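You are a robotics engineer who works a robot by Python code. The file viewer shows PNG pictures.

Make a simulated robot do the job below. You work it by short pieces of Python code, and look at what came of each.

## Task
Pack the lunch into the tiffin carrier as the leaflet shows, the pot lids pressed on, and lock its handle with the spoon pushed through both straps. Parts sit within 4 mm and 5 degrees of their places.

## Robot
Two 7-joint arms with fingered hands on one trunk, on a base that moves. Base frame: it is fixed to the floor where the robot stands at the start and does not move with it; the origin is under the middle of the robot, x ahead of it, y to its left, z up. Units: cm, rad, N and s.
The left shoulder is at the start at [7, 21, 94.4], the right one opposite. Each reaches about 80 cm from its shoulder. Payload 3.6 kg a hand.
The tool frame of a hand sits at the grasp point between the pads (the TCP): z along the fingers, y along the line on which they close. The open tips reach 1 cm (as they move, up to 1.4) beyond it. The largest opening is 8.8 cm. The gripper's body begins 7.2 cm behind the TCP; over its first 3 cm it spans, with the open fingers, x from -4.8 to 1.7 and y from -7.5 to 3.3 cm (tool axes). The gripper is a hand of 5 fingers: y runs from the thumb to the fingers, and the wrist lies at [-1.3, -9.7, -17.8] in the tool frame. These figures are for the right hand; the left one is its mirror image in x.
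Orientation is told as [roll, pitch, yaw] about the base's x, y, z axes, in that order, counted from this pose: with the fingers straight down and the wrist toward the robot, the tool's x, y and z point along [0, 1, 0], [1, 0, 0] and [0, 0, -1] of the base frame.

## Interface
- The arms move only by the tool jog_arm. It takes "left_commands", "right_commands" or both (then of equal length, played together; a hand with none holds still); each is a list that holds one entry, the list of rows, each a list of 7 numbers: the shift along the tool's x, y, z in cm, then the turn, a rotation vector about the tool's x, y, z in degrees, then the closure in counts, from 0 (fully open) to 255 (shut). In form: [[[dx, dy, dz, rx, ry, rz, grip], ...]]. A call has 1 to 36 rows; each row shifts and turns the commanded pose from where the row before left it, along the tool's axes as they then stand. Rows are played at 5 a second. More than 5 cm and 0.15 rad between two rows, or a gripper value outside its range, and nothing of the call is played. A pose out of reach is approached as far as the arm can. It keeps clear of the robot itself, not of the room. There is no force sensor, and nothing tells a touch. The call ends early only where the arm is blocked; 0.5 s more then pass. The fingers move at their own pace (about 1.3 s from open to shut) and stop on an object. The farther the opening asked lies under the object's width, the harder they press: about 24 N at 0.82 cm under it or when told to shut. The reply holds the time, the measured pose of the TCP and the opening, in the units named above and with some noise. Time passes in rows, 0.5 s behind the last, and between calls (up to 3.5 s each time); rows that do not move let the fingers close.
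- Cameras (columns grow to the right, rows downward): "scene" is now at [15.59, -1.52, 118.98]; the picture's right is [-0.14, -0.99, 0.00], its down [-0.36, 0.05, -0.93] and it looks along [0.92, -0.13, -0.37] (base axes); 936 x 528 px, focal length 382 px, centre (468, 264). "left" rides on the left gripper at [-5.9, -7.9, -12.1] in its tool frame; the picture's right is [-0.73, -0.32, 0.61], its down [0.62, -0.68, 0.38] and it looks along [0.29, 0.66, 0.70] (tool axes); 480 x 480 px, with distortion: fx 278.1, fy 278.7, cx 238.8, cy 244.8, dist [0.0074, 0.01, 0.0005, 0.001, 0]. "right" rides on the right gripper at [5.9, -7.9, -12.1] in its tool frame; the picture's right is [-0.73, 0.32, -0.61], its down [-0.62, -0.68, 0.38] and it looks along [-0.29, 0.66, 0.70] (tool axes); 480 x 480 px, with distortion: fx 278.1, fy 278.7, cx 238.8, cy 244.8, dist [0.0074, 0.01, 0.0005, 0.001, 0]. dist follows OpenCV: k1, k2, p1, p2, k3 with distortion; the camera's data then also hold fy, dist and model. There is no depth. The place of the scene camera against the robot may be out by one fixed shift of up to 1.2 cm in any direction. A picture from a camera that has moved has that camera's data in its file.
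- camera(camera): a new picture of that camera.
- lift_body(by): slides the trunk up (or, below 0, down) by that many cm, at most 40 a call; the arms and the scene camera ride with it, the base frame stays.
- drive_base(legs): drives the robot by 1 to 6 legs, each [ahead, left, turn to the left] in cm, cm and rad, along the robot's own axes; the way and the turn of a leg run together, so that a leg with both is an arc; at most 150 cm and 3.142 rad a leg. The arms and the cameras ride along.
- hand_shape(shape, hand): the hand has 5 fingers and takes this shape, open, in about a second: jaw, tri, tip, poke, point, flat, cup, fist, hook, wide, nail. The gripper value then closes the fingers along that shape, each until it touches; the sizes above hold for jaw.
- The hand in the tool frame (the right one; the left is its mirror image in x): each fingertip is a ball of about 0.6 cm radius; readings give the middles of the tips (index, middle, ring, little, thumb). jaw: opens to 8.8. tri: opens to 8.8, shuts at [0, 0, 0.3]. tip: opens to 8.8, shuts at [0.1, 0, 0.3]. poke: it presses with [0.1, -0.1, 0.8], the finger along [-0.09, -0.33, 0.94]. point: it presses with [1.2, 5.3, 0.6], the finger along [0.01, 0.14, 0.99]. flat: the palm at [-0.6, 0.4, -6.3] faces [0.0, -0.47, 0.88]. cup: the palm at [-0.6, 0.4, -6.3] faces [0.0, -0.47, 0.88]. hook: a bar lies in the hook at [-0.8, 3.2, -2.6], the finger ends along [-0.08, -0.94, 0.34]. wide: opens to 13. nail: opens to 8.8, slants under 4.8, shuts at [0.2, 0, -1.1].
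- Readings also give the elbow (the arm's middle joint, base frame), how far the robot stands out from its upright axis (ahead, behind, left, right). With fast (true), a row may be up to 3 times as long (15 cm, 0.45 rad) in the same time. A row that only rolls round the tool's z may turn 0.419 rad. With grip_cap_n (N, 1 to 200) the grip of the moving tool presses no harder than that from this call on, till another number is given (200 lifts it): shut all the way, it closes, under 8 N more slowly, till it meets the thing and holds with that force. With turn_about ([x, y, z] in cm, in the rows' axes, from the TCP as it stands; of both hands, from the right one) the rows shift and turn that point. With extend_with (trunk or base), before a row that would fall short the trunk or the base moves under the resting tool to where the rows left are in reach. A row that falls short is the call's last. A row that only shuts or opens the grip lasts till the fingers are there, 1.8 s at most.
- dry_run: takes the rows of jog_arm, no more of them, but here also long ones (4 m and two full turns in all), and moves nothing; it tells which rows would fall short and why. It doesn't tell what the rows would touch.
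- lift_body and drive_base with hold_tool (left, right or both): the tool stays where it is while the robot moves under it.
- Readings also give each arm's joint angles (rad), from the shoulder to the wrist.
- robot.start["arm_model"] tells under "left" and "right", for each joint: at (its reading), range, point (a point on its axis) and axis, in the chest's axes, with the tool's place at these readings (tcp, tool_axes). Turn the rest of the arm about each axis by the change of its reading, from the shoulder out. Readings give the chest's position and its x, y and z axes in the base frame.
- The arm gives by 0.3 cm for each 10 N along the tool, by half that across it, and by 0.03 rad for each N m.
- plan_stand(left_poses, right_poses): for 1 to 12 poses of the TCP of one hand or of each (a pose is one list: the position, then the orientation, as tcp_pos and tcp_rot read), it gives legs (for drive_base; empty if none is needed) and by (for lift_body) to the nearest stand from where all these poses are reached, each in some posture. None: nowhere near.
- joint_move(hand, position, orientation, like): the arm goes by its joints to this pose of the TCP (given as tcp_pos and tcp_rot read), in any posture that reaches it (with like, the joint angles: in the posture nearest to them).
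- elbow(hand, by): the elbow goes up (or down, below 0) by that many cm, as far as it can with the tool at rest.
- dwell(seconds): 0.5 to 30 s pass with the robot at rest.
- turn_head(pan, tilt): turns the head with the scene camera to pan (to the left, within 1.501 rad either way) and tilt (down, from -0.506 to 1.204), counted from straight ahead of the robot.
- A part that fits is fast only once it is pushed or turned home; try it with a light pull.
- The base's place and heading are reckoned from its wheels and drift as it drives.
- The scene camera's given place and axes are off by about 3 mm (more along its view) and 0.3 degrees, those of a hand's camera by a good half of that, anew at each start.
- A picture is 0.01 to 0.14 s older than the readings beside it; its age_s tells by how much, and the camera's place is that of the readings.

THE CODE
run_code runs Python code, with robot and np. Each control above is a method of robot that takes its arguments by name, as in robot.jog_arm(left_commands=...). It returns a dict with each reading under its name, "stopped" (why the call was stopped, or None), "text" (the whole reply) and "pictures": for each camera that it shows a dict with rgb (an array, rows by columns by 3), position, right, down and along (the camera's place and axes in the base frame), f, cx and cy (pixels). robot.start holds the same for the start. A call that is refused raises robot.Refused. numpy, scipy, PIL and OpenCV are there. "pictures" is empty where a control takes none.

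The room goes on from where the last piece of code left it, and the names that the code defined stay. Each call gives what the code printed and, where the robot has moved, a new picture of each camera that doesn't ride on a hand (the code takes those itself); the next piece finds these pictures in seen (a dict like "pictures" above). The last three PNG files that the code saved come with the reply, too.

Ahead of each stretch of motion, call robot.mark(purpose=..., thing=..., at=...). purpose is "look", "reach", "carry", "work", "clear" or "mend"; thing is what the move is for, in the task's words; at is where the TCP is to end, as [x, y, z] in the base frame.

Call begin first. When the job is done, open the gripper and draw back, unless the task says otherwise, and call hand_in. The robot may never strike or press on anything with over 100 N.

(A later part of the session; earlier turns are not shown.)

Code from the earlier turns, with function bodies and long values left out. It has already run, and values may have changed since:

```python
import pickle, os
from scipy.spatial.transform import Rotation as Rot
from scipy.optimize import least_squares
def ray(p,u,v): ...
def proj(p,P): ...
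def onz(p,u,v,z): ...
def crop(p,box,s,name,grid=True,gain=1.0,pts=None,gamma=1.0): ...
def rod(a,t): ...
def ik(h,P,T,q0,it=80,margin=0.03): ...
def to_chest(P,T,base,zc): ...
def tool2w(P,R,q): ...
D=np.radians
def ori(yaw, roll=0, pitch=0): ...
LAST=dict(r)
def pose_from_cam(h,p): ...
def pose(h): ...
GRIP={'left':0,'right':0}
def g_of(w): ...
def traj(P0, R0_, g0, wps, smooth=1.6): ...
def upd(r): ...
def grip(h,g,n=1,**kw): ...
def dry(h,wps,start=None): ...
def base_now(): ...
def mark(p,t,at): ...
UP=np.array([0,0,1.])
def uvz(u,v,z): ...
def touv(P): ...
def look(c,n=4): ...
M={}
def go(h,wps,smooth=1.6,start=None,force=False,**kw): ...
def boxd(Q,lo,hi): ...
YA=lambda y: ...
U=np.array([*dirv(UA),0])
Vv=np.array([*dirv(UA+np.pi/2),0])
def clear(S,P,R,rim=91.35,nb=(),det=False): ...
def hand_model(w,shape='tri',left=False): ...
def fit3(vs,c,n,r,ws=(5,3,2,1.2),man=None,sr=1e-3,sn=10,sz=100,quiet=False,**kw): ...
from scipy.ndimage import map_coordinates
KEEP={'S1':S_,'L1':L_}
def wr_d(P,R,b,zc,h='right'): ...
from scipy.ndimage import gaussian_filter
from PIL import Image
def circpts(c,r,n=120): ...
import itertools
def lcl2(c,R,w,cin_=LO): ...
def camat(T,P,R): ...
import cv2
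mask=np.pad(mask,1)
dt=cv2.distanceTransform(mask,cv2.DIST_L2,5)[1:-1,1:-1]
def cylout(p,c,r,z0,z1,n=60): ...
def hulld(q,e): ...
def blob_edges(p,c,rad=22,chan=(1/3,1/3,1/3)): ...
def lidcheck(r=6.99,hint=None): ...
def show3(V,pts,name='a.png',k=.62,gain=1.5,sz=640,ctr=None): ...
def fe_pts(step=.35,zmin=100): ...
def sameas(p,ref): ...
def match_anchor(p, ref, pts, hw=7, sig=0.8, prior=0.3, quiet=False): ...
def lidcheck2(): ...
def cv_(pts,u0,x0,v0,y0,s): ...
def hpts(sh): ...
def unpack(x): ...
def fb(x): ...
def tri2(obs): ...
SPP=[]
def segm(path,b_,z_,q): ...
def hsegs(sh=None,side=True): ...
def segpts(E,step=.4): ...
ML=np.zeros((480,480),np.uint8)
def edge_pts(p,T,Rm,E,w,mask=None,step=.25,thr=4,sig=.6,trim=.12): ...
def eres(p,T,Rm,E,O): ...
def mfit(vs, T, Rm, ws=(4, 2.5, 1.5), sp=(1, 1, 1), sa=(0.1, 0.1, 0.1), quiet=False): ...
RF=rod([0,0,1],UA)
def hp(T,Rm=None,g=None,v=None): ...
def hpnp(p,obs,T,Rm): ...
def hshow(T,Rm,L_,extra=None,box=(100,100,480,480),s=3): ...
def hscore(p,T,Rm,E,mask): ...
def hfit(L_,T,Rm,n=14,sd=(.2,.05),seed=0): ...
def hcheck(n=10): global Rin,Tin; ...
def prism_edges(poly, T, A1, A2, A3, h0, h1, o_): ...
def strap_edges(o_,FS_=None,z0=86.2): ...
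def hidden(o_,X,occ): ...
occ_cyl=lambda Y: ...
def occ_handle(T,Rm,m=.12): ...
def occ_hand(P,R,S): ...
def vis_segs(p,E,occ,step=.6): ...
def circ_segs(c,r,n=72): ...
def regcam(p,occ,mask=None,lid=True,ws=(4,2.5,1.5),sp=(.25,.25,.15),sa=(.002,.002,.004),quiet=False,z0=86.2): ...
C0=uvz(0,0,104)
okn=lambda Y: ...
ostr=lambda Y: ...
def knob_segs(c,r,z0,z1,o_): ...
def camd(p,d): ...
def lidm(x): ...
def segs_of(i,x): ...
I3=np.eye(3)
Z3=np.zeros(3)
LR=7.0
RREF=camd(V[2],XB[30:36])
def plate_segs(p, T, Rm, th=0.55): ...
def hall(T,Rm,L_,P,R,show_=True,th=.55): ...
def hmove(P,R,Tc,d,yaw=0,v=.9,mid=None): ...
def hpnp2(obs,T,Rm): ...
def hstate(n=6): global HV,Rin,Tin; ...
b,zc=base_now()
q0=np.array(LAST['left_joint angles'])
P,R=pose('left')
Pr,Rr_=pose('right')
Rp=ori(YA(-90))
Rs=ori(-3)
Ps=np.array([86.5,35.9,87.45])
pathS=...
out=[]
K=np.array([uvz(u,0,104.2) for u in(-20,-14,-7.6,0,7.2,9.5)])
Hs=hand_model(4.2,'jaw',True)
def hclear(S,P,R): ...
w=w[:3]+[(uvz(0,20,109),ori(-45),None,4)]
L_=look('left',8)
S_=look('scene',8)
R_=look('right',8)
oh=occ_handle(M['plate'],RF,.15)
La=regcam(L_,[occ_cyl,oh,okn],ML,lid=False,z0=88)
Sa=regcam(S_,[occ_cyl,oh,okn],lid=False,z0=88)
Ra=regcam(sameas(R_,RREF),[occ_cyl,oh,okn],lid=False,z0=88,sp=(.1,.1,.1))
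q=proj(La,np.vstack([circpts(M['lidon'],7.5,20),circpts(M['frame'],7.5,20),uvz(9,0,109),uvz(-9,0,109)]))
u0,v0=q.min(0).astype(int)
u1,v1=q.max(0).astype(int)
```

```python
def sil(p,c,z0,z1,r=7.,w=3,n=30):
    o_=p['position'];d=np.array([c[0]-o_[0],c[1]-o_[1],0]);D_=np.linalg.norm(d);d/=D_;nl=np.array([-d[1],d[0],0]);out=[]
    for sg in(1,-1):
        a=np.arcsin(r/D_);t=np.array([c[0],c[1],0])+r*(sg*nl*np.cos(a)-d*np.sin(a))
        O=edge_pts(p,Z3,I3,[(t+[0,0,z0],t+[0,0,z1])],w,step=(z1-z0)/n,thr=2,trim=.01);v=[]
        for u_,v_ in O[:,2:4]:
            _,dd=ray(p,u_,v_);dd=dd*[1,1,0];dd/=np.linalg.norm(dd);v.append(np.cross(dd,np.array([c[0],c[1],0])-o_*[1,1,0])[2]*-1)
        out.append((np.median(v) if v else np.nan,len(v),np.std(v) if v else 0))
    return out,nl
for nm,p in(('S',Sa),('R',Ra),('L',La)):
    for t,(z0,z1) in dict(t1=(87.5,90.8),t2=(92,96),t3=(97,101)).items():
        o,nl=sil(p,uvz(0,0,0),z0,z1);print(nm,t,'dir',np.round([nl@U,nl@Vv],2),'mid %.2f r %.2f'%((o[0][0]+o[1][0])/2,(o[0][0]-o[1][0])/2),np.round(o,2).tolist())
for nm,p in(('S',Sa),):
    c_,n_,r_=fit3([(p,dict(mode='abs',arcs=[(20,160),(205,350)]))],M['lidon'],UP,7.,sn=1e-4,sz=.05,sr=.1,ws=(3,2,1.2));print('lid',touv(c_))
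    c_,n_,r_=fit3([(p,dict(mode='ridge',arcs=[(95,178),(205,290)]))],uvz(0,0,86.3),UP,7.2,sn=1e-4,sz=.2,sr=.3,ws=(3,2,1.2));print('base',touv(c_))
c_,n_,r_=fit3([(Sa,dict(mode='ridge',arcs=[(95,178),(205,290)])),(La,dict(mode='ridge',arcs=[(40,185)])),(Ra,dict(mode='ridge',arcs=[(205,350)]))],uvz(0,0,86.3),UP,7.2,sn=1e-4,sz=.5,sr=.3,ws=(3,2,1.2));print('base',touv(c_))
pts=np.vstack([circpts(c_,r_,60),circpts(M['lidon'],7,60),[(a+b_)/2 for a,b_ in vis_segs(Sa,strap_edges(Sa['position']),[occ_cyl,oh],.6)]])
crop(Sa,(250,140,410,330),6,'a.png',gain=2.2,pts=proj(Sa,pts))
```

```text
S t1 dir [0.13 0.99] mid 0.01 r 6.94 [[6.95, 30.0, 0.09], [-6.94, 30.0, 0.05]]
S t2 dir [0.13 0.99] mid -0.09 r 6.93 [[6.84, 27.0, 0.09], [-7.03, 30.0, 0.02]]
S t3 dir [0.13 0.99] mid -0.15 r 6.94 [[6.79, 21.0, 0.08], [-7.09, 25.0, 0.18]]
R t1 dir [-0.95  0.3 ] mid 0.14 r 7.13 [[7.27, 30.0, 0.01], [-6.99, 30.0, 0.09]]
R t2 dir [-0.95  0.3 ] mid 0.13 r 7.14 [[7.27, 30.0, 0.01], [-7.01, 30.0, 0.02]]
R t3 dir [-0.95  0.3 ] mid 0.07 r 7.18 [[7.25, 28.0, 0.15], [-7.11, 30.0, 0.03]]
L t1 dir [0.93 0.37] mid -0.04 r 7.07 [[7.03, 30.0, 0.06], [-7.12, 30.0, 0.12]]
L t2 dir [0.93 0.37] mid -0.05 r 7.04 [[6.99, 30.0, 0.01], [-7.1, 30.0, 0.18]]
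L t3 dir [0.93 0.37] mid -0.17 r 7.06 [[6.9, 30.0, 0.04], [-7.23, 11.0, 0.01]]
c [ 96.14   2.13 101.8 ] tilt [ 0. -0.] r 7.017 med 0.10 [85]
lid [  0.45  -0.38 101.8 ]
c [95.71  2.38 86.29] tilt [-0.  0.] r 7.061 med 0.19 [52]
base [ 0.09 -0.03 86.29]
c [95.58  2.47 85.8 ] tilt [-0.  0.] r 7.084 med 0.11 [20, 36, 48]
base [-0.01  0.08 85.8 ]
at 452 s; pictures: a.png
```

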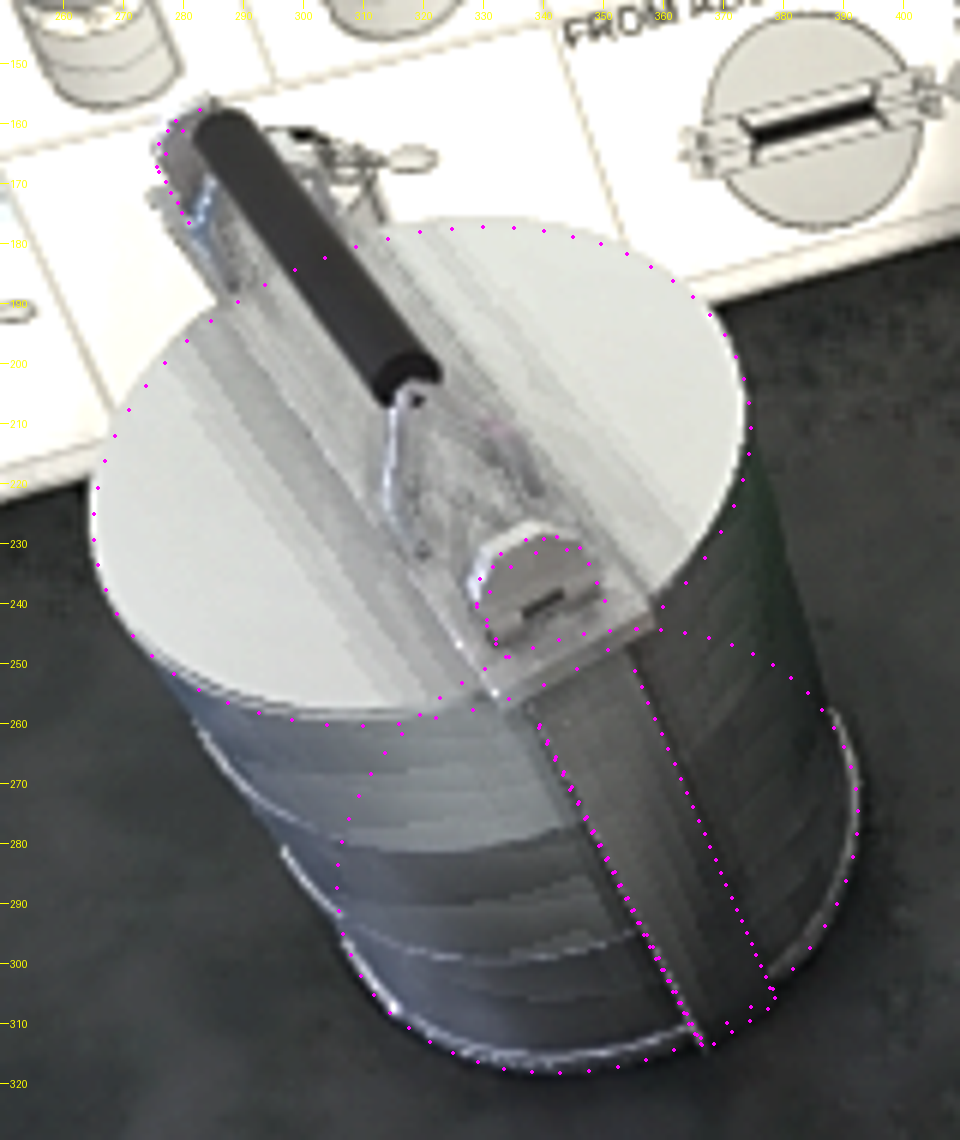

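```python
mark('reach','spoon',Ps)
d=rod([0,0,1],-LAST['robot x, y, heading'][2])@[-12,.2,0]
r=upd(robot.drive_base(legs=[[float(d[0]),float(d[1]),0.]]));print(r['stopped'],r['robot x, y, heading'])
r=upd(robot.hand_shape(shape='tri',hand='left'));GRIP['left']=0;print(r['left_fingertips'])
S_=look('scene',8);R_=look('right',8);L_=look('left',8)
def carrier_segs(p,occ=(),z0=90):
    o_=p['position'];T=M['plate'];oh=occ_handle(T,RF,.1);occ=list(occ)
    E=vis_segs(p,[e for e in strap_edges(o_,z0=z0) if e[2]],occ+[occ_cyl,oh,okn],.8)
    E+=vis_segs(p,[e for e in circ_segs(M['lidon'],LR)],occ+[oh,okn,ostr],5)
    bar=lambda Y:(abs(((Y-T)@RF)[...,0])<4.5)&(np.hypot(((Y-T)@RF)[...,1],((Y-T)@RF)[...,2]-3.87)<.9)
    E+=vis_segs(p,[(T+RF@a,T+RF@b_) for a,b_ in plate_segs(p,T,RF,.58)[:-8]],occ+[bar,ostr],1.5)
    c_=T+[0,0,3.87];n_=np.cross(c_-o_,U);n_/=np.linalg.norm(n_)
    E+=vis_segs(p,[(c_+s_*.65*n_-3.8*U,c_+s_*.65*n_+3.8*U) for s_ in(-1,1)],occ,2)
    return E
def regc(p,occ=(),mask=None,ws=(5,3,1.6),sp=(.3,.3,.2),sa=(.003,.003,.008),quiet=False):
    E=carrier_segs(p,occ);T_,Q=mfit([(p,[(a-C0,b_-C0) for a,b_ in E],mask)],C0,I3,ws=ws,sp=sp,sa=sa,quiet=quiet)
    q=dict(p);q['position']=C0+Q.T@(p['position']-T_);q['T']=T_-C0;q['Q']=Q
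    for a in('right','down','along'):q[a]=Q.T@p[a]
    return q
MR=(1-mask[1:-1,1:-1]).astype(np.uint8)
Sa=regc(S_,ws=(8,5,3,1.6));Ra=regc(R_,mask=MR,ws=(8,5,3,1.6));La=regc(L_,mask=ML,ws=(8,5,3,1.6))
def cshow(ps,extra=None,name='b.png',sz=640,gain=1.3,ctr=None):
    ims=[]
    for p in ps:
        pts=np.array([(a+b_)/2 for a,b_ in carrier_segs(p,z0=100)]);pts=pts if extra is None else np.vstack([pts,extra]);q=proj(p,pts);qq=q if ctr is None else proj(p,ctr)
        u0,v0=((qq.max(0)+qq.min(0))/2).astype(int);hw=int(min(260,max(np.ptp(qq,axis=0))*.56))
        crop(p,(u0-hw,v0-hw,u0+hw,v0+hw),sz/(2*hw)+1e-6,'t.png',gain=gain,pts=q);ims.append(np.array(Image.open('t.png'))[:sz,:sz])
    os.remove('t.png');Image.fromarray(np.hstack(ims)).save(name)
cshow((La,Sa,Ra));Image.fromarray(np.hstack([L_['rgb'],R_['rgb']])).save('a.png')
```

```text
None [33.92, 1.49, 0.155]
[[-0.72, 4.9, 0.32], [0.7, 4.88, 0.33], [2.13, -0.66, -4.37], [3.13, -0.74, -4.81], [-0.03, -4.97, 0.13]]
mfit d [-0.11  0.04  0.  ] [ 0.03 -0.08 -0.25] [397] med 0.22
mfit d [ 0.07  0.23 -0.09] [ 0.06  0.05 -0.12] [227] med 0.31
mfit d [-0.11  0.1   0.17] [-0.1  -0.1  -0.44] [416] med 0.21
at 455 s; pictures: scene, b.png, a.png
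```

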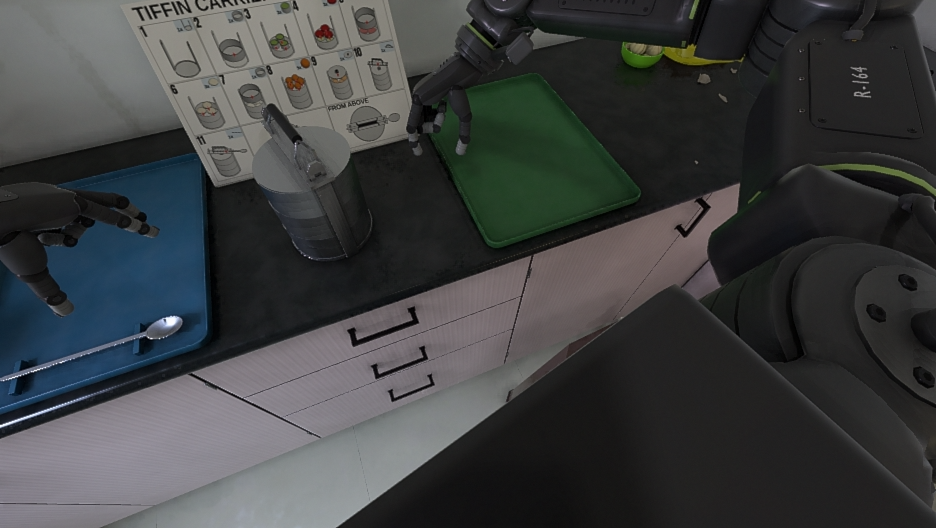

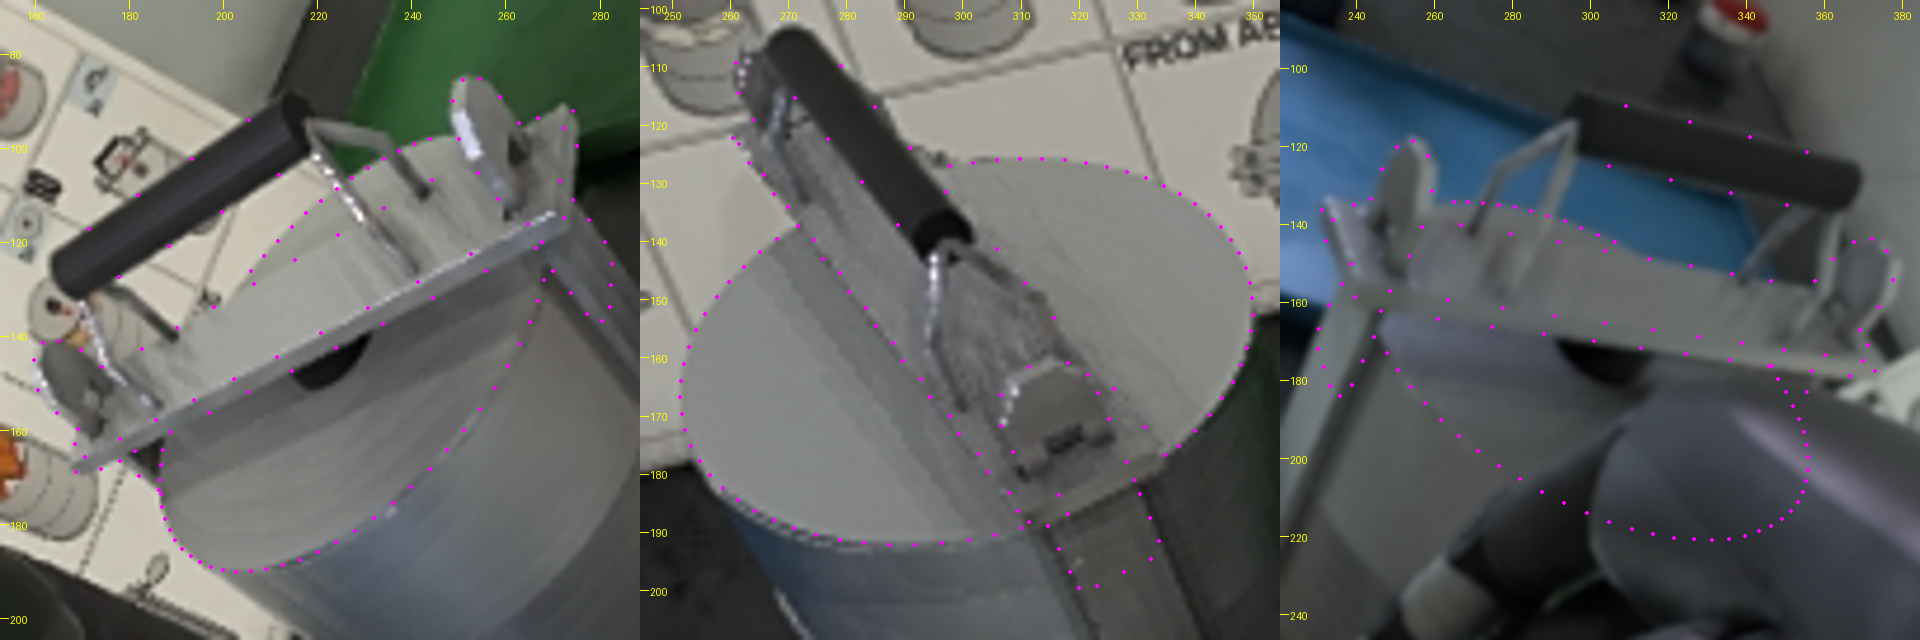

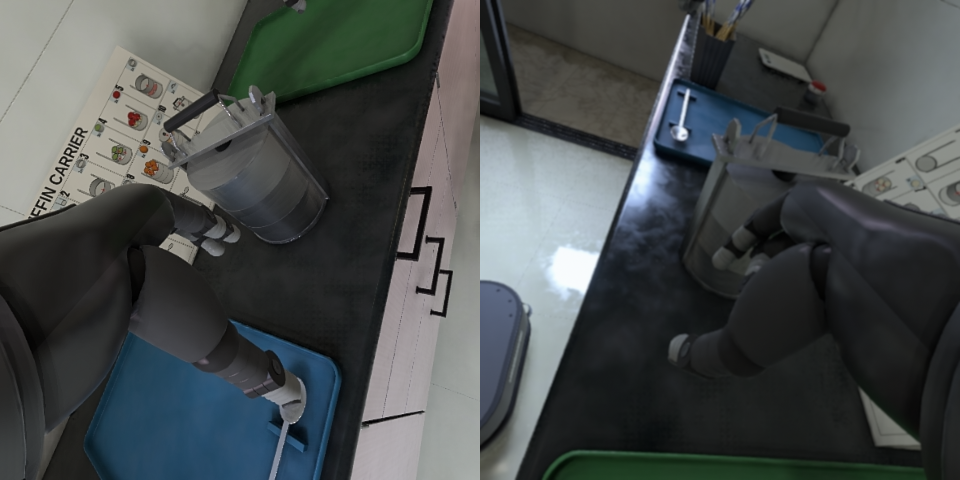

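```python
KEEP['S15'],KEEP['L15'],KEEP['R15']=Sa,La,Ra;RREF=Ra
go('left',[(Ps+[-1,-2,11],ori(-14),g_of(3.5),4.5),(Ps+[0,0,4],Rs,g_of(2.6),2.5)])
L_=look('left',8);KEEP['L16']=L_;S_=look('scene',8);print(LAST['left_fingertips'])
Image.fromarray(L_['rgb']).resize((1200,1200),Image.BICUBIC).save('a.png')
crop(L_,(80,200,440,480),4.5,'a.png',gain=1.1,pts=proj(L_,SPP))
crop(KEEP['R15'],(180,75,235,150),12,'b.png',gain=1.3,pts=proj(KEEP['R15'],SPP))
```

```text
rows 9 err [ 0.1   0.03 -0.06] [-0.26  0.09 -0.06]
left t 457.9 P [86.6  35.93 91.39] rpy [-0.27  0.08 -3.06] w 2.38 q [1.246, 1.016, -1.555, 1.705, 0.948, -0.798, 0.717] stop None
[[-0.77, 1.92, 0.34], [0.7, 1.88, 0.34], [2.03, -0.59, -4.55], [2.94, -0.7, -5.21], [-0.07, -1.9, 0.28]]
at 458 s; pictures: scene, a.png, b.png
```

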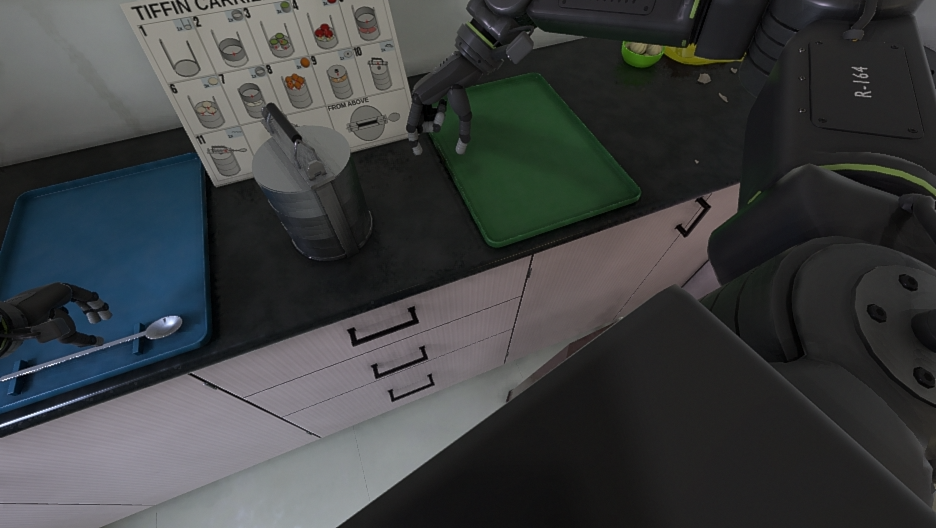

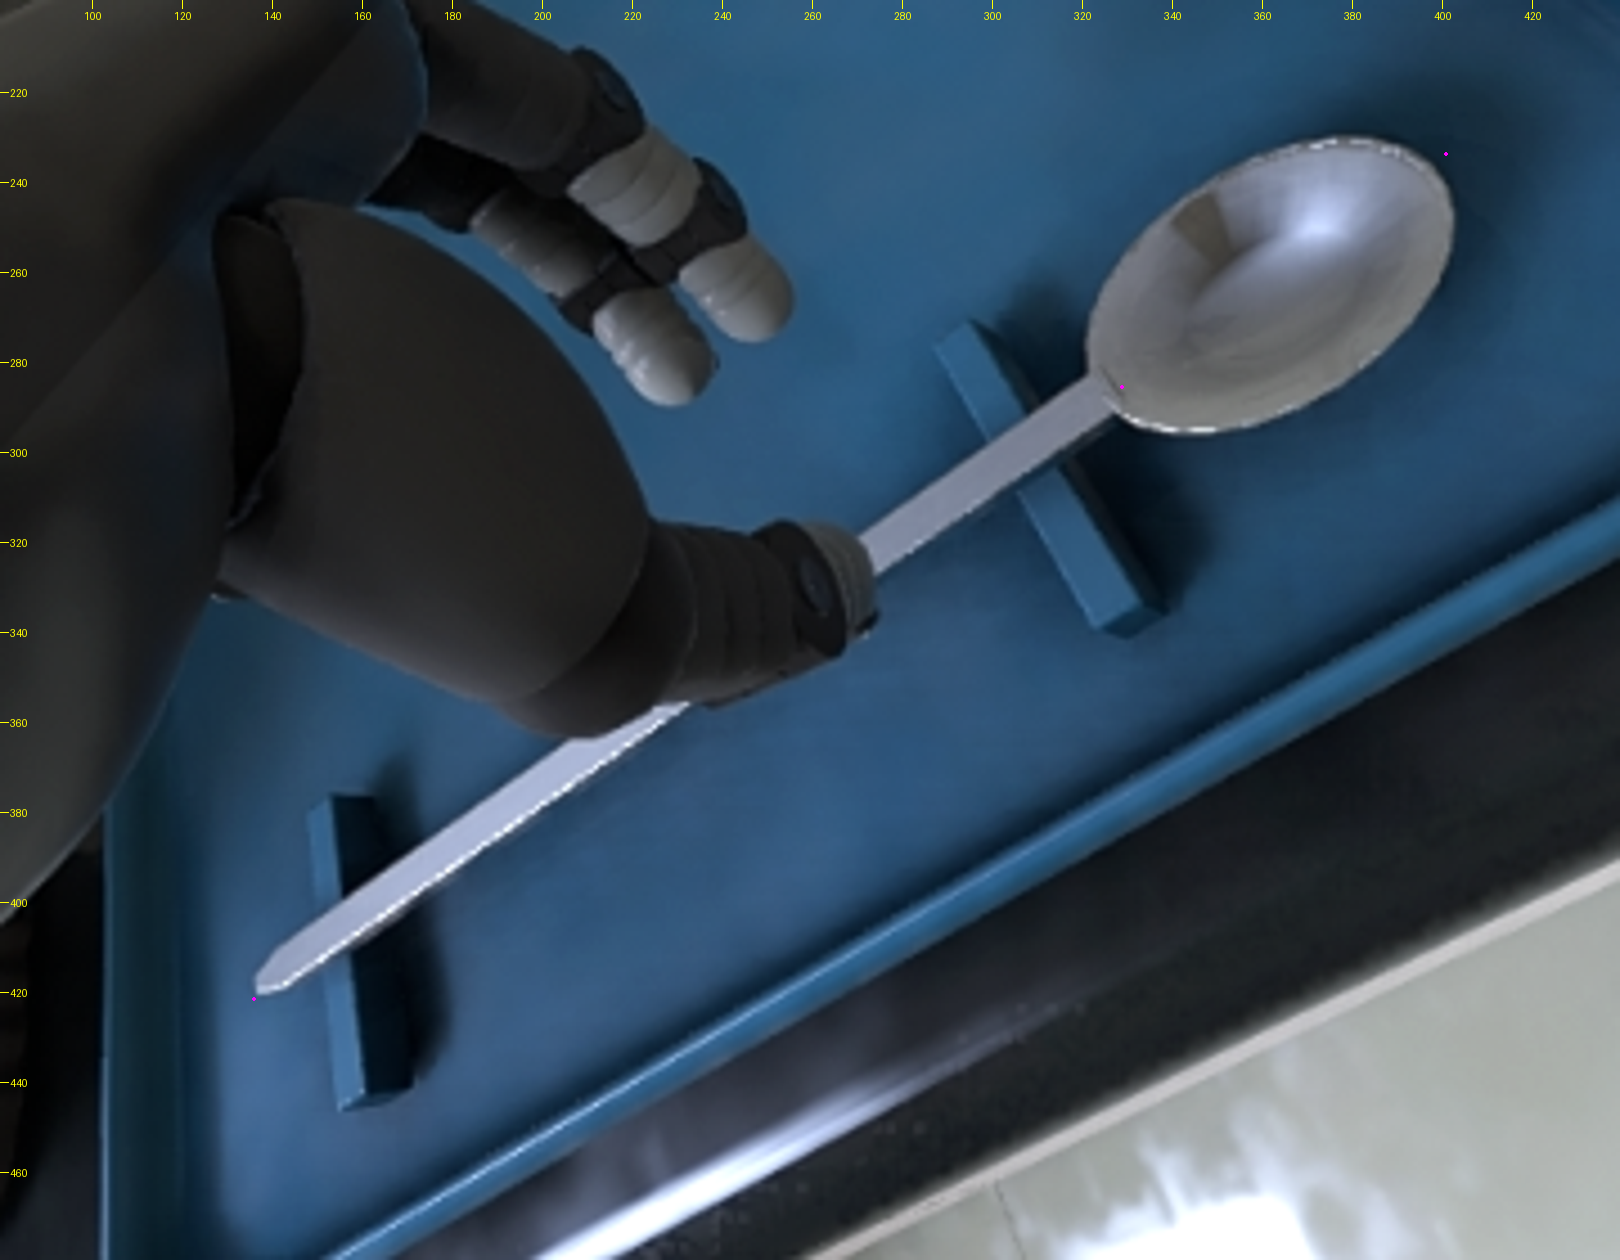

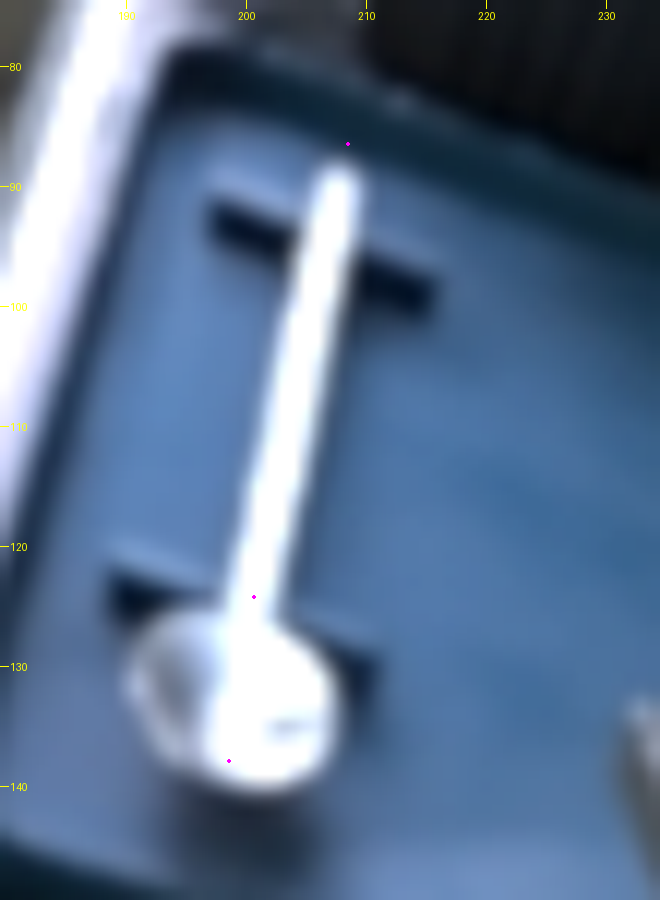

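```python
crop(L_,(275,255,355,350),12,'a.png',gain=1.0,gamma=.55)
crop(L_,(125,365,205,455),12,'b.png',gain=1.0,gamma=.55)
crop(S_,(0,300,200,410),8,'c.png',gain=1.0,gamma=.6)
```

```text
at 458 s; pictures: a.png, b.png, c.png
```

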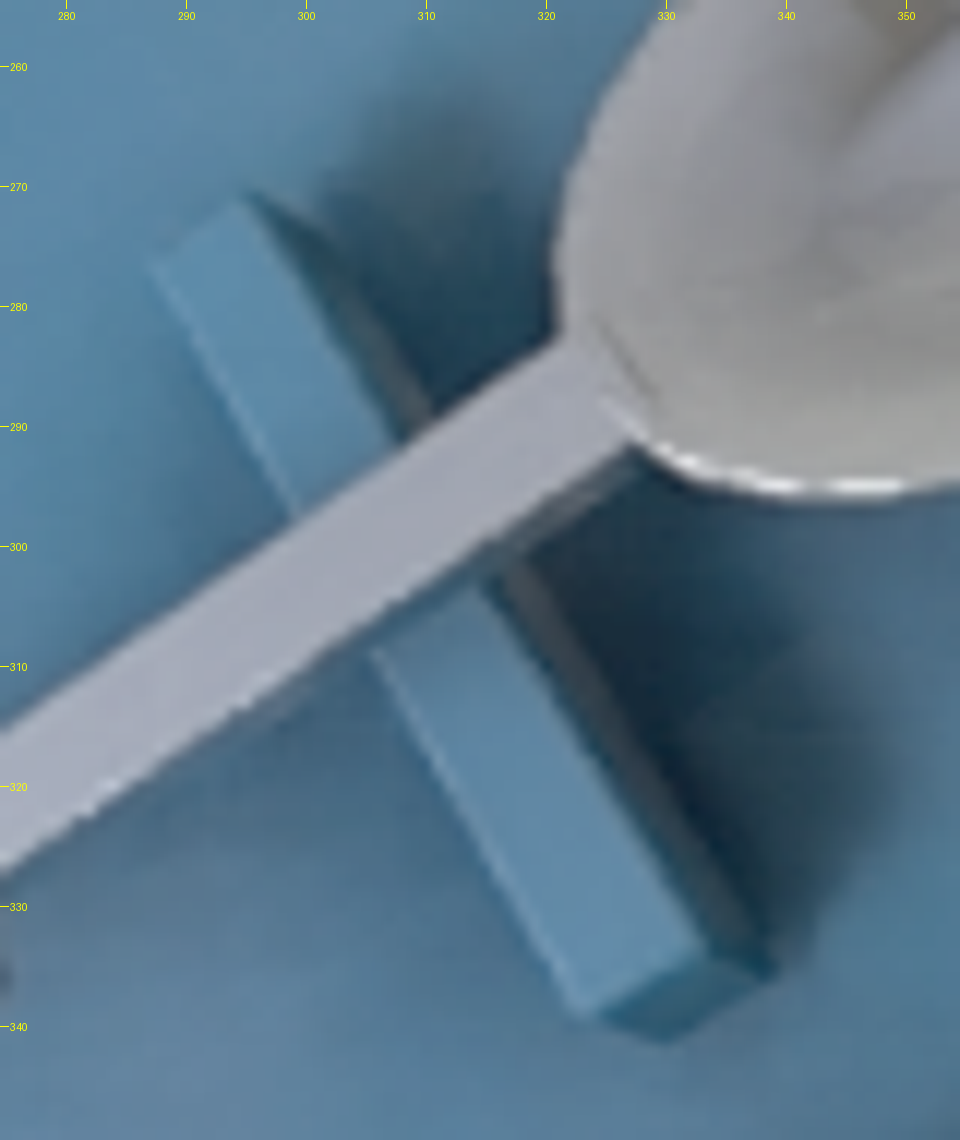

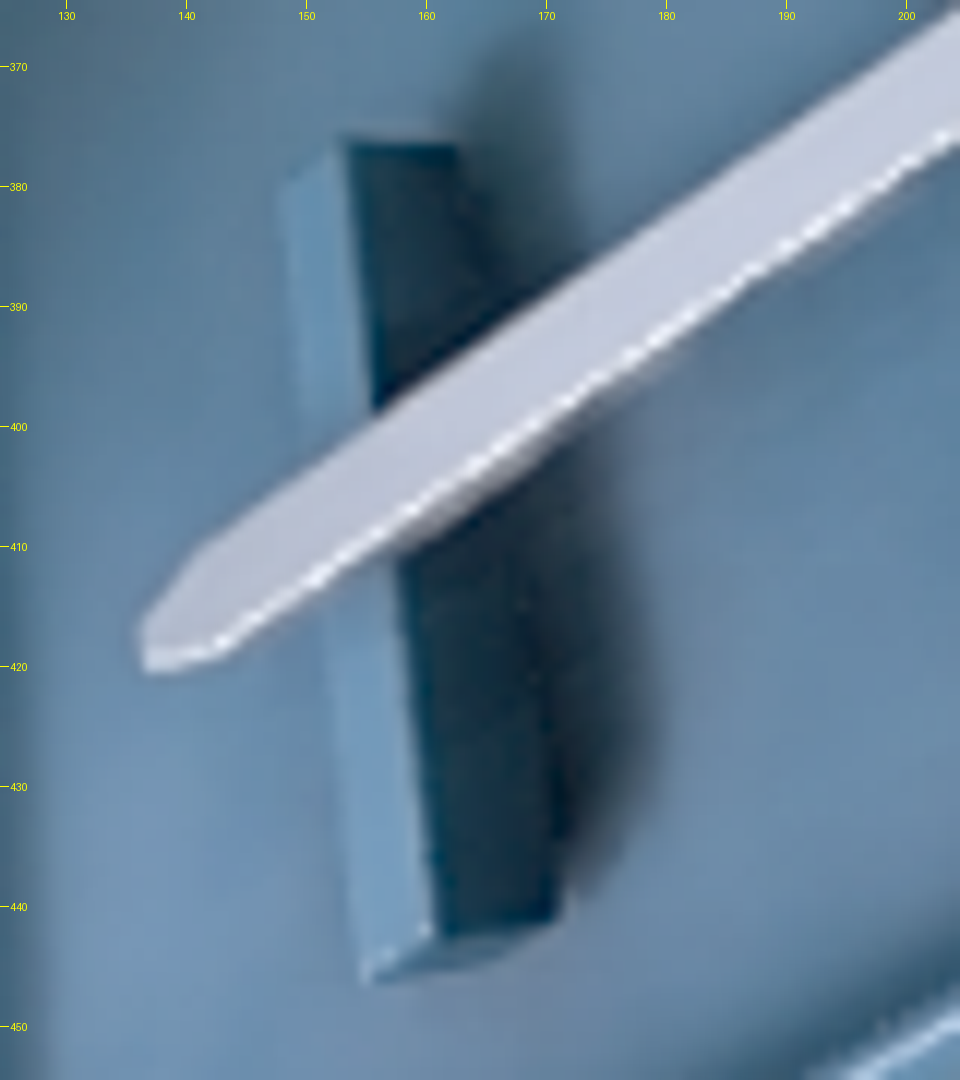

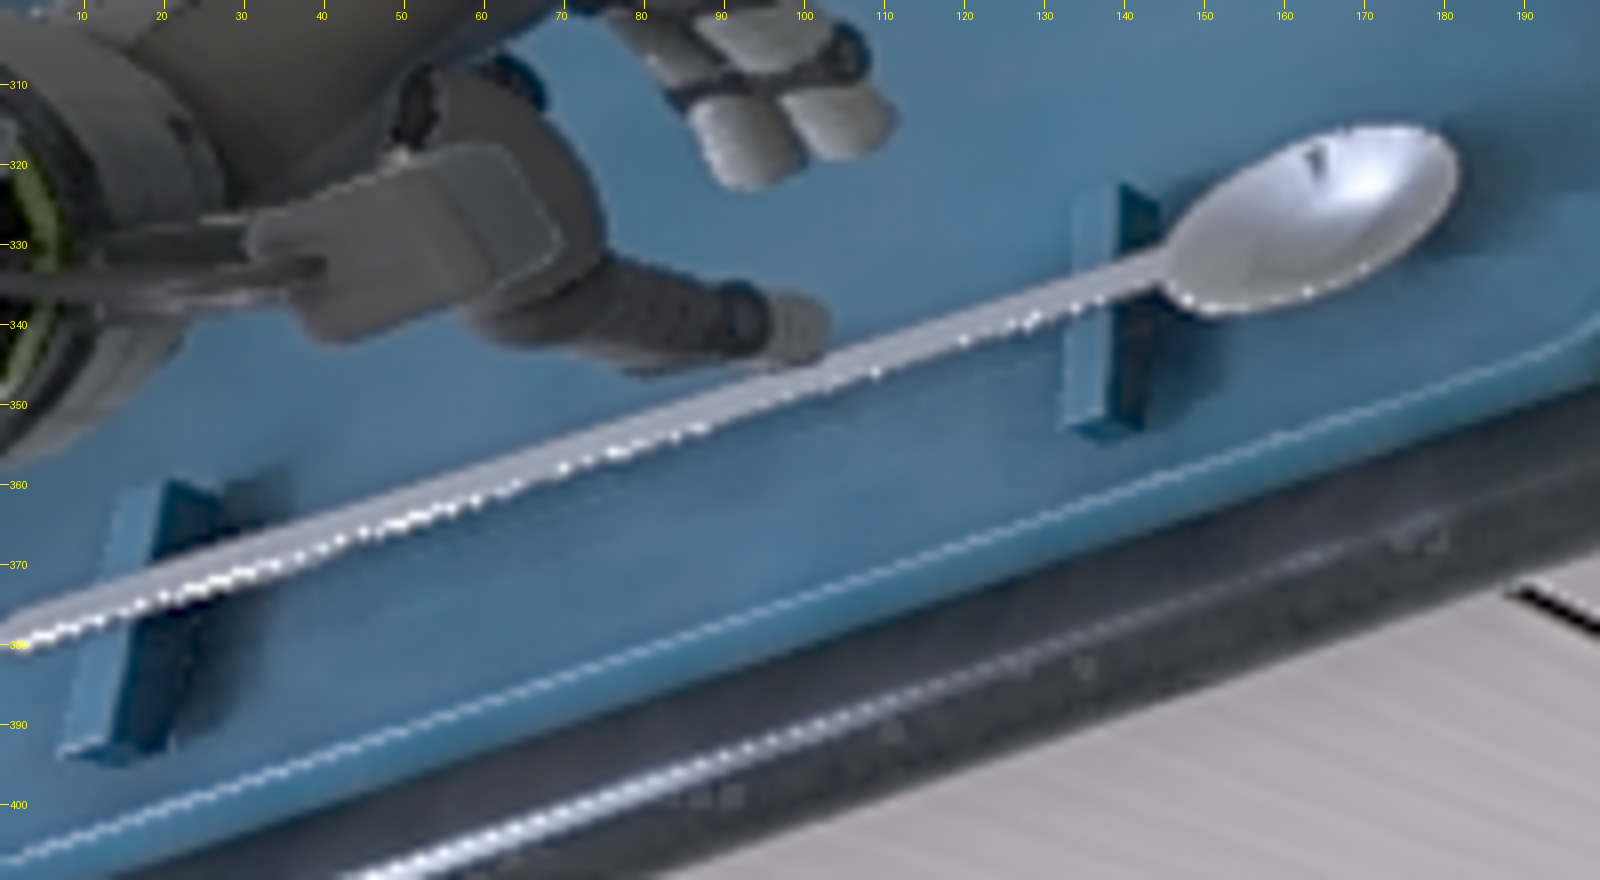

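```python
def vheight(p,top,bot,zf=85.8):
    B=onz(p,*bot,zf);o_,d=ray(p,*top);t=((B-o_)[:2]@d[:2])/(d[:2]@d[:2]);X=o_+t*d;return round(X[2]-zf,2),round(float(np.linalg.norm((X-B)[:2])),2),np.round(B[:2],2)
for t_,b_ in[((333.2,333.5),(339,335.5)),((323.2,339),(330,341.2)),((295,270.8),(302.5,275.5)),((153,376.2),(162.7,376.5)),((161,442.5),(171.2,441.3))]:print(vheight(L_,t_,b_))
for t_,b_ in[((139.3,322.2),(144.3,325.2)),((20.6,359.3),(27.1,362.3))]:print(vheight(S_,t_,b_))
Sx=regc(S_)
for a,b_ in[((333.2,333.5),(138.1,352.3)),((295,270.8),(139.3,322.2)),((153,376.2),(20.6,359.3)),((161,442.5),(13.9,392.7))]:print(tri2([(L_,a),(S_,b_)]),tri2([(L_,a),(Sx,b_)]))
# bowl rim and stem, on several trial heights
g=L_['rgb'].astype(float)[...,0]
def rim_pts(p,c,rad):
    g=gaussian_filter(p['rgb'].astype(float)[...,0],.6);out=[]
    for a in np.linspace(0,2*np.pi,90,endpoint=False):
        s=np.arange(rad[0],rad[1],.1);xy=np.array(c)+s[:,None]*[np.cos(a),np.sin(a)];v=map_coordinates(g,[xy[:,1],xy[:,0]],order=1);d=v[:-10]-v[10:];i=np.argmax(d);out.append(xy[i+5])
    return np.array(out)
rp=rim_pts(L_,(362,262),(20,52))
for z in(86.9,87.05,87.2):
    X=np.array([onz(L_,*q,z) for q in rp])
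    def f(x):
        Y=(X[:,:2]-x[:2])@np.array([[np.cos(x[2]),-np.sin(x[2])],[np.sin(x[2]),np.cos(x[2])]]);return (np.hypot(Y[:,0]/x[3],Y[:,1]/x[4])-1)*2/.03
    s=least_squares(f,[86.2,29.9,D(87),2.5,1.75],loss='cauchy');pts={k:onz(L_,*v,z) for k,v in dict(nA=(321.2,282.5),nB=(327.3,291.2),sA=(141.5,409.8),sB=(143.5,418.8),tA=(135.8,416),tB=(136.3,420.3)).items()}
    print(z,np.round(s.x*[1,1,57.3,1,1],2),'%.2f'%np.median(abs(s.fun)),{k:np.round(v[:2],2).tolist() for k,v in pts.items()})
```

```text
(np.float64(0.94), 0.03, array([84.11, 33.9 ]))
(np.float64(1.06), 0.02, array([84.15, 34.56]))
(np.float64(1.14), 0.03, array([88.88, 33.57]))
(np.float64(1.04), 0.03, array([89.94, 48.93]))
(np.float64(0.98), 0.02, array([85.04, 49.29]))
(np.float64(1.09), 0.02, array([88.63, 33.39]))
(np.float64(1.05), 0.1, array([89.51, 48.81]))
mfit d [-0.07  0.04 -0.03] [ 0.   -0.09 -0.29] [383] med 0.20
(array([84.29, 34.16, 85.93]), [0.1, 0.1]) (array([84.33, 34.2 , 85.76]), [0.11, 0.11])
(array([89.17, 33.74, 86.32]), [0.07, 0.07]) (array([89.2 , 33.76, 86.22]), [0.1, 0.1])
(array([90.12, 49.33, 86.37]), [0.12, 0.12]) (array([90.37, 49.77, 85.92]), [0.17, 0.17])
(array([85.26, 49.92, 86.01]), [0.16, 0.16]) (array([85.36, 50.23, 85.68]), [0.2, 0.2])
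86.9 [86.48 30.14 86.12  2.58  1.72] 0.39 {'nA': [86.99, 32.66], 'nB': [86.28, 32.68], 'sA': [88.11, 50.81], 'sB': [87.37, 50.7], 'tA': [88.0, 51.58], 'tB': [87.67, 51.57]}
87.05 [86.41 30.14 86.12  2.56  1.7 ] 0.39 {'nA': [86.92, 32.64], 'nB': [86.21, 32.66], 'sA': [88.02, 50.62], 'sB': [87.29, 50.52], 'tA': [87.92, 51.39], 'tB': [87.59, 51.38]}
87.2 [86.34 30.14 86.12  2.54  1.69] 0.39 {'nA': [86.84, 32.62], 'nB': [86.14, 32.64], 'sA': [87.94, 50.44], 'sB': [87.21, 50.33], 'tA': [87.83, 51.2], 'tB': [87.51, 51.19]}
at 458 s; pictures: none, as the robot has not moved
```

```python
SL=18.65
def ssegs(bz=0.,rim=True):
    pl=[(0.1,.35),(SL-.8,.35),(SL,.16),(SL,-.16),(SL-.8,-.35),(0.1,-.35)];E=[(np.array([*a,0.]),np.array([*b_,0.])) for a,b_ in zip(pl[:-1],pl[1:])]
    if rim:
        t=np.linspace(.3,2*np.pi-.3,25);X=np.c_[-2.5+2.55*np.cos(t),1.7*np.sin(t),0*t+bz];E+=list(zip(X[:-1],X[1:]))
    return E
ML2=np.zeros((480,480),np.uint8);cv2.fillPoly(ML2,[np.array([(0,205),(150,178),(215,203),(258,255),(268,290),(280,322),(278,345),(238,362),(205,368),(128,337),(100,390),(0,480)])],1)
ST,SR_=mfit([(L_,ssegs(),ML2)],np.array([86.54,32.64,87.1]),rod([0,0,1],D(86.4)),ws=(4,2.5,1.5),sp=(1,1,.02),sa=(.002,.002,.1));print(ST,np.degrees(np.arctan2(SR_[1,0],SR_[0,0])))
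P,R=pose_from_cam('left',L_)
Rs=rod([0,0,1],np.arctan2(SR_[1,0],SR_[0,0]))@ori(-90)
Pg=ST+SR_@[3.27,0,-.15]-Rs@np.array([0,-.03,.2]);print(Pg,P)
mark('reach','spoon',Pg)
go('left',[(Pg+[0,0,1.3],Rs,g_of(1.9),1.5),(Pg,Rs,None,.55)],start=(P,R),smooth=1.3)
def scheck(T,Rm,ws=(6,4,2.5,1.5),sp=(.5,.5,.5),sa=(.003,.003,.1),pic=True):
    L_=look('left',8);P,R=pose_from_cam('left',L_)
    T,Rm=mfit([(L_,ssegs(),ML2)],T,Rm,ws=ws,sp=sp,sa=sa)
    print('stem mid in hand',R.T@(T+Rm@[3.27,0,-.15]-P),'tip',R.T@(T+Rm@[SL,0,-.15]-P),'T',T,Rot.from_matrix(Rm).as_euler('ZYX',degrees=True),LAST['left_fingertips'])
    if pic:crop(L_,(60,170,440,480),4.2,'a.png',gain=1.1,gamma=.7,pts=proj(L_,T+segpts(ssegs(),.5)@Rm.T))
    return T,Rm,L_,P,R
T,Rm,L_,P,R=scheck(ST,SR_)
```

```text
mfit d [-0.01 -0.01  0.01] [-0.01 -0.02  0.13] [144] med 0.10
[86.53 32.63 87.11] 86.53294171015068
[86.76 35.89 87.16] [86.6  35.93 91.39]
rows 6 err [-0.17 -0.05  0.03] [ 0.2  -0.16 -0.09]
left t 459.5 P [86.59 35.85 87.19] rpy [ 0.21 -0.15 -3.56] w 1.91 q [1.161, 0.972, -1.564, 1.632, 0.866, -0.719, 0.742] stop None
mfit d [-0.16  0.02  0.13] [-0.02  0.06 -0.03] [137] med 0.10
stem mid in hand [ 0.07 -0.02  0.11] tip [15.45 -0.04  0.18] T [86.37 32.65 87.23] [86.5   0.04 -0.02] [[-0.71, 1.5, 0.42], [0.77, 1.52, 0.34], [2.03, -0.59, -4.55], [3.06, -0.76, -5.16], [-0.02, -1.62, 0.22]]
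at 460 s; pictures: scene, a.png
```

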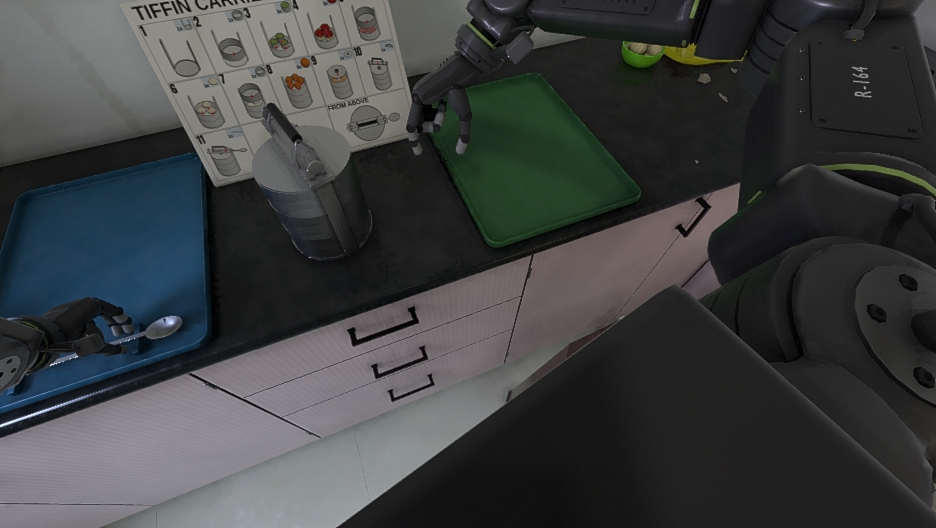

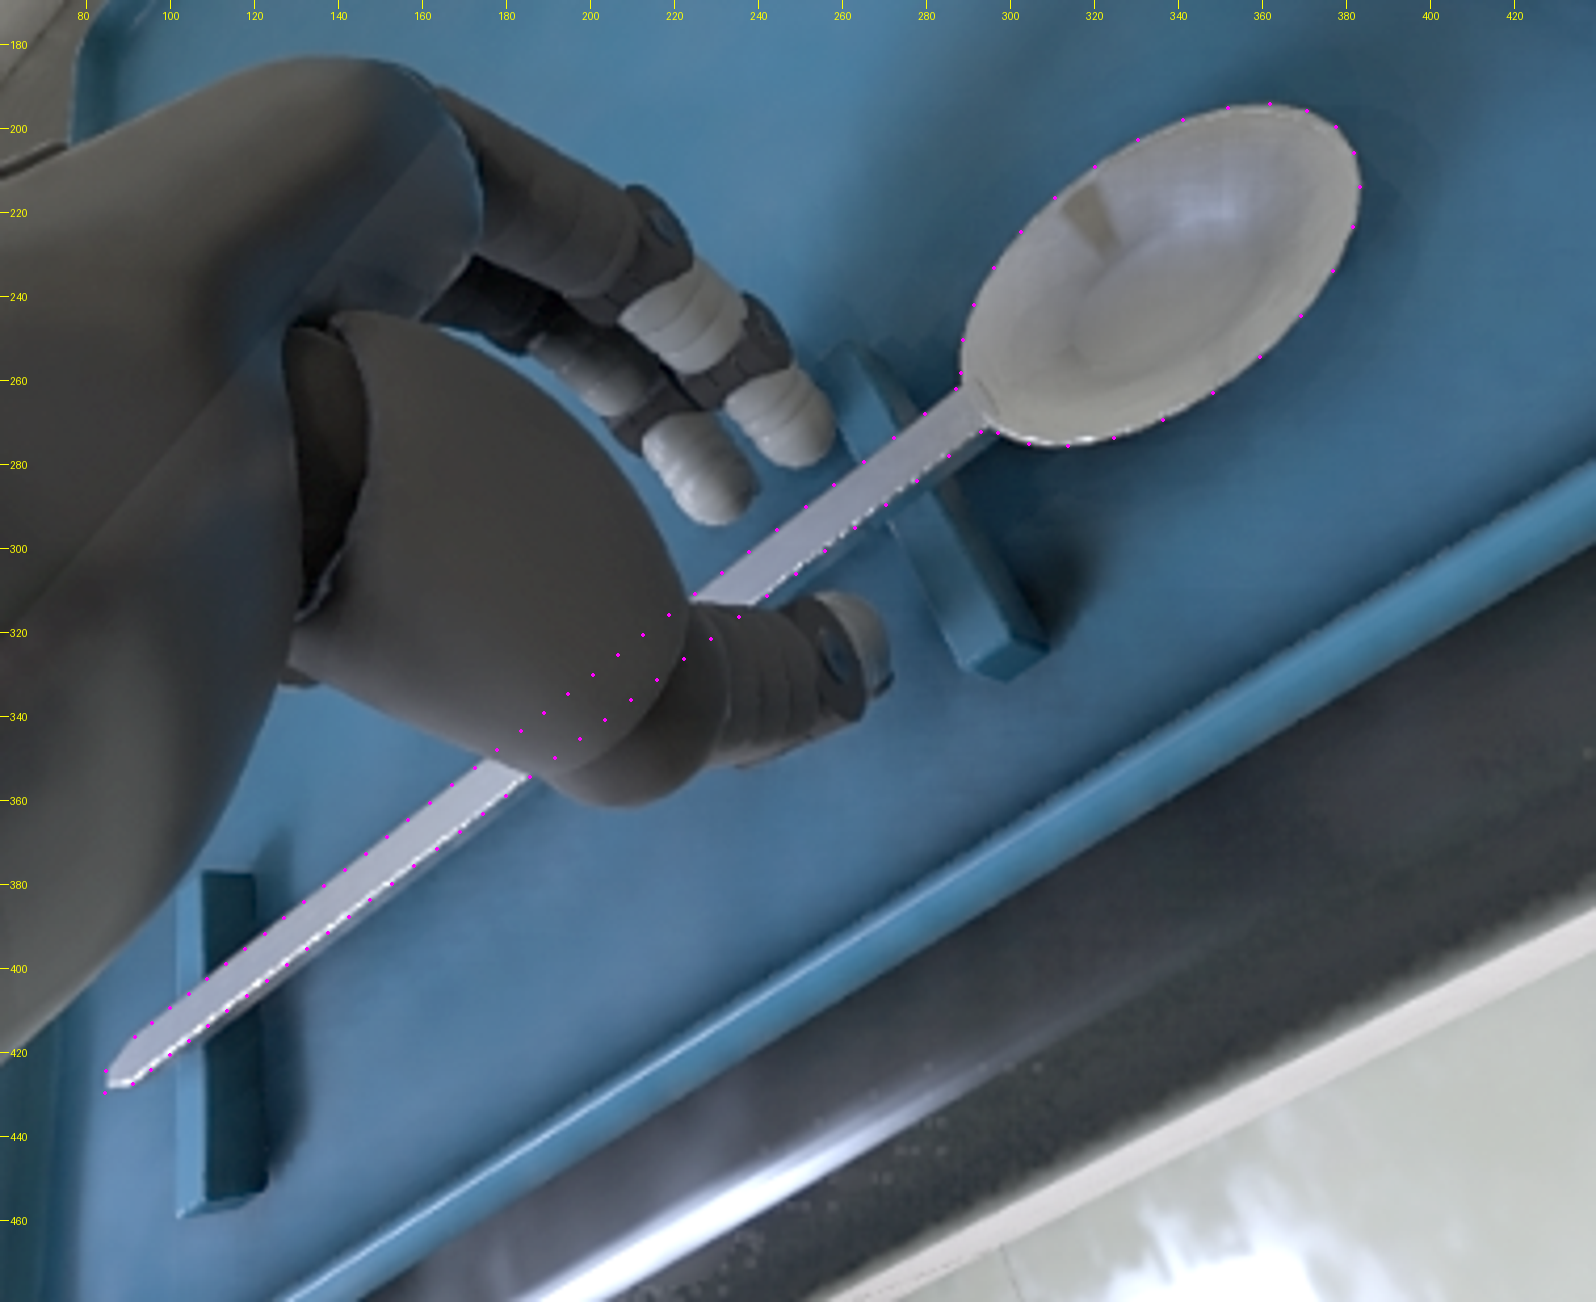

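```python
grip('left',255,grip_cap_n=7)
T,Rm,L_,P,R=scheck(T,Rm,ws=(9,6,4,2.5,1.5),sa=(.1,.05,.1))
```

```text
w 0.31 [[-0.8, 0.57, 0.49], [0.83, 0.7, 0.27], [2.12, -0.64, -5.13], [3.03, -0.68, -5.63], [0.05, -0.99, 0.16]] None
mfit d [-0.14  0.01 -0.06] [ 1.71 -0.92  0.72] [80] med 0.36
stem mid in hand [ 0.06 -0.21  0.11] tip [15.43 -0.41 -0.08] T [86.23 32.66 87.18] [87.21 -0.89  1.68] [[-0.8, 0.57, 0.49], [0.83, 0.7, 0.27], [2.12, -0.64, -5.13], [3.03, -0.68, -5.63], [0.05, -0.99, 0.16]]
at 461 s; pictures: scene, a.png
```

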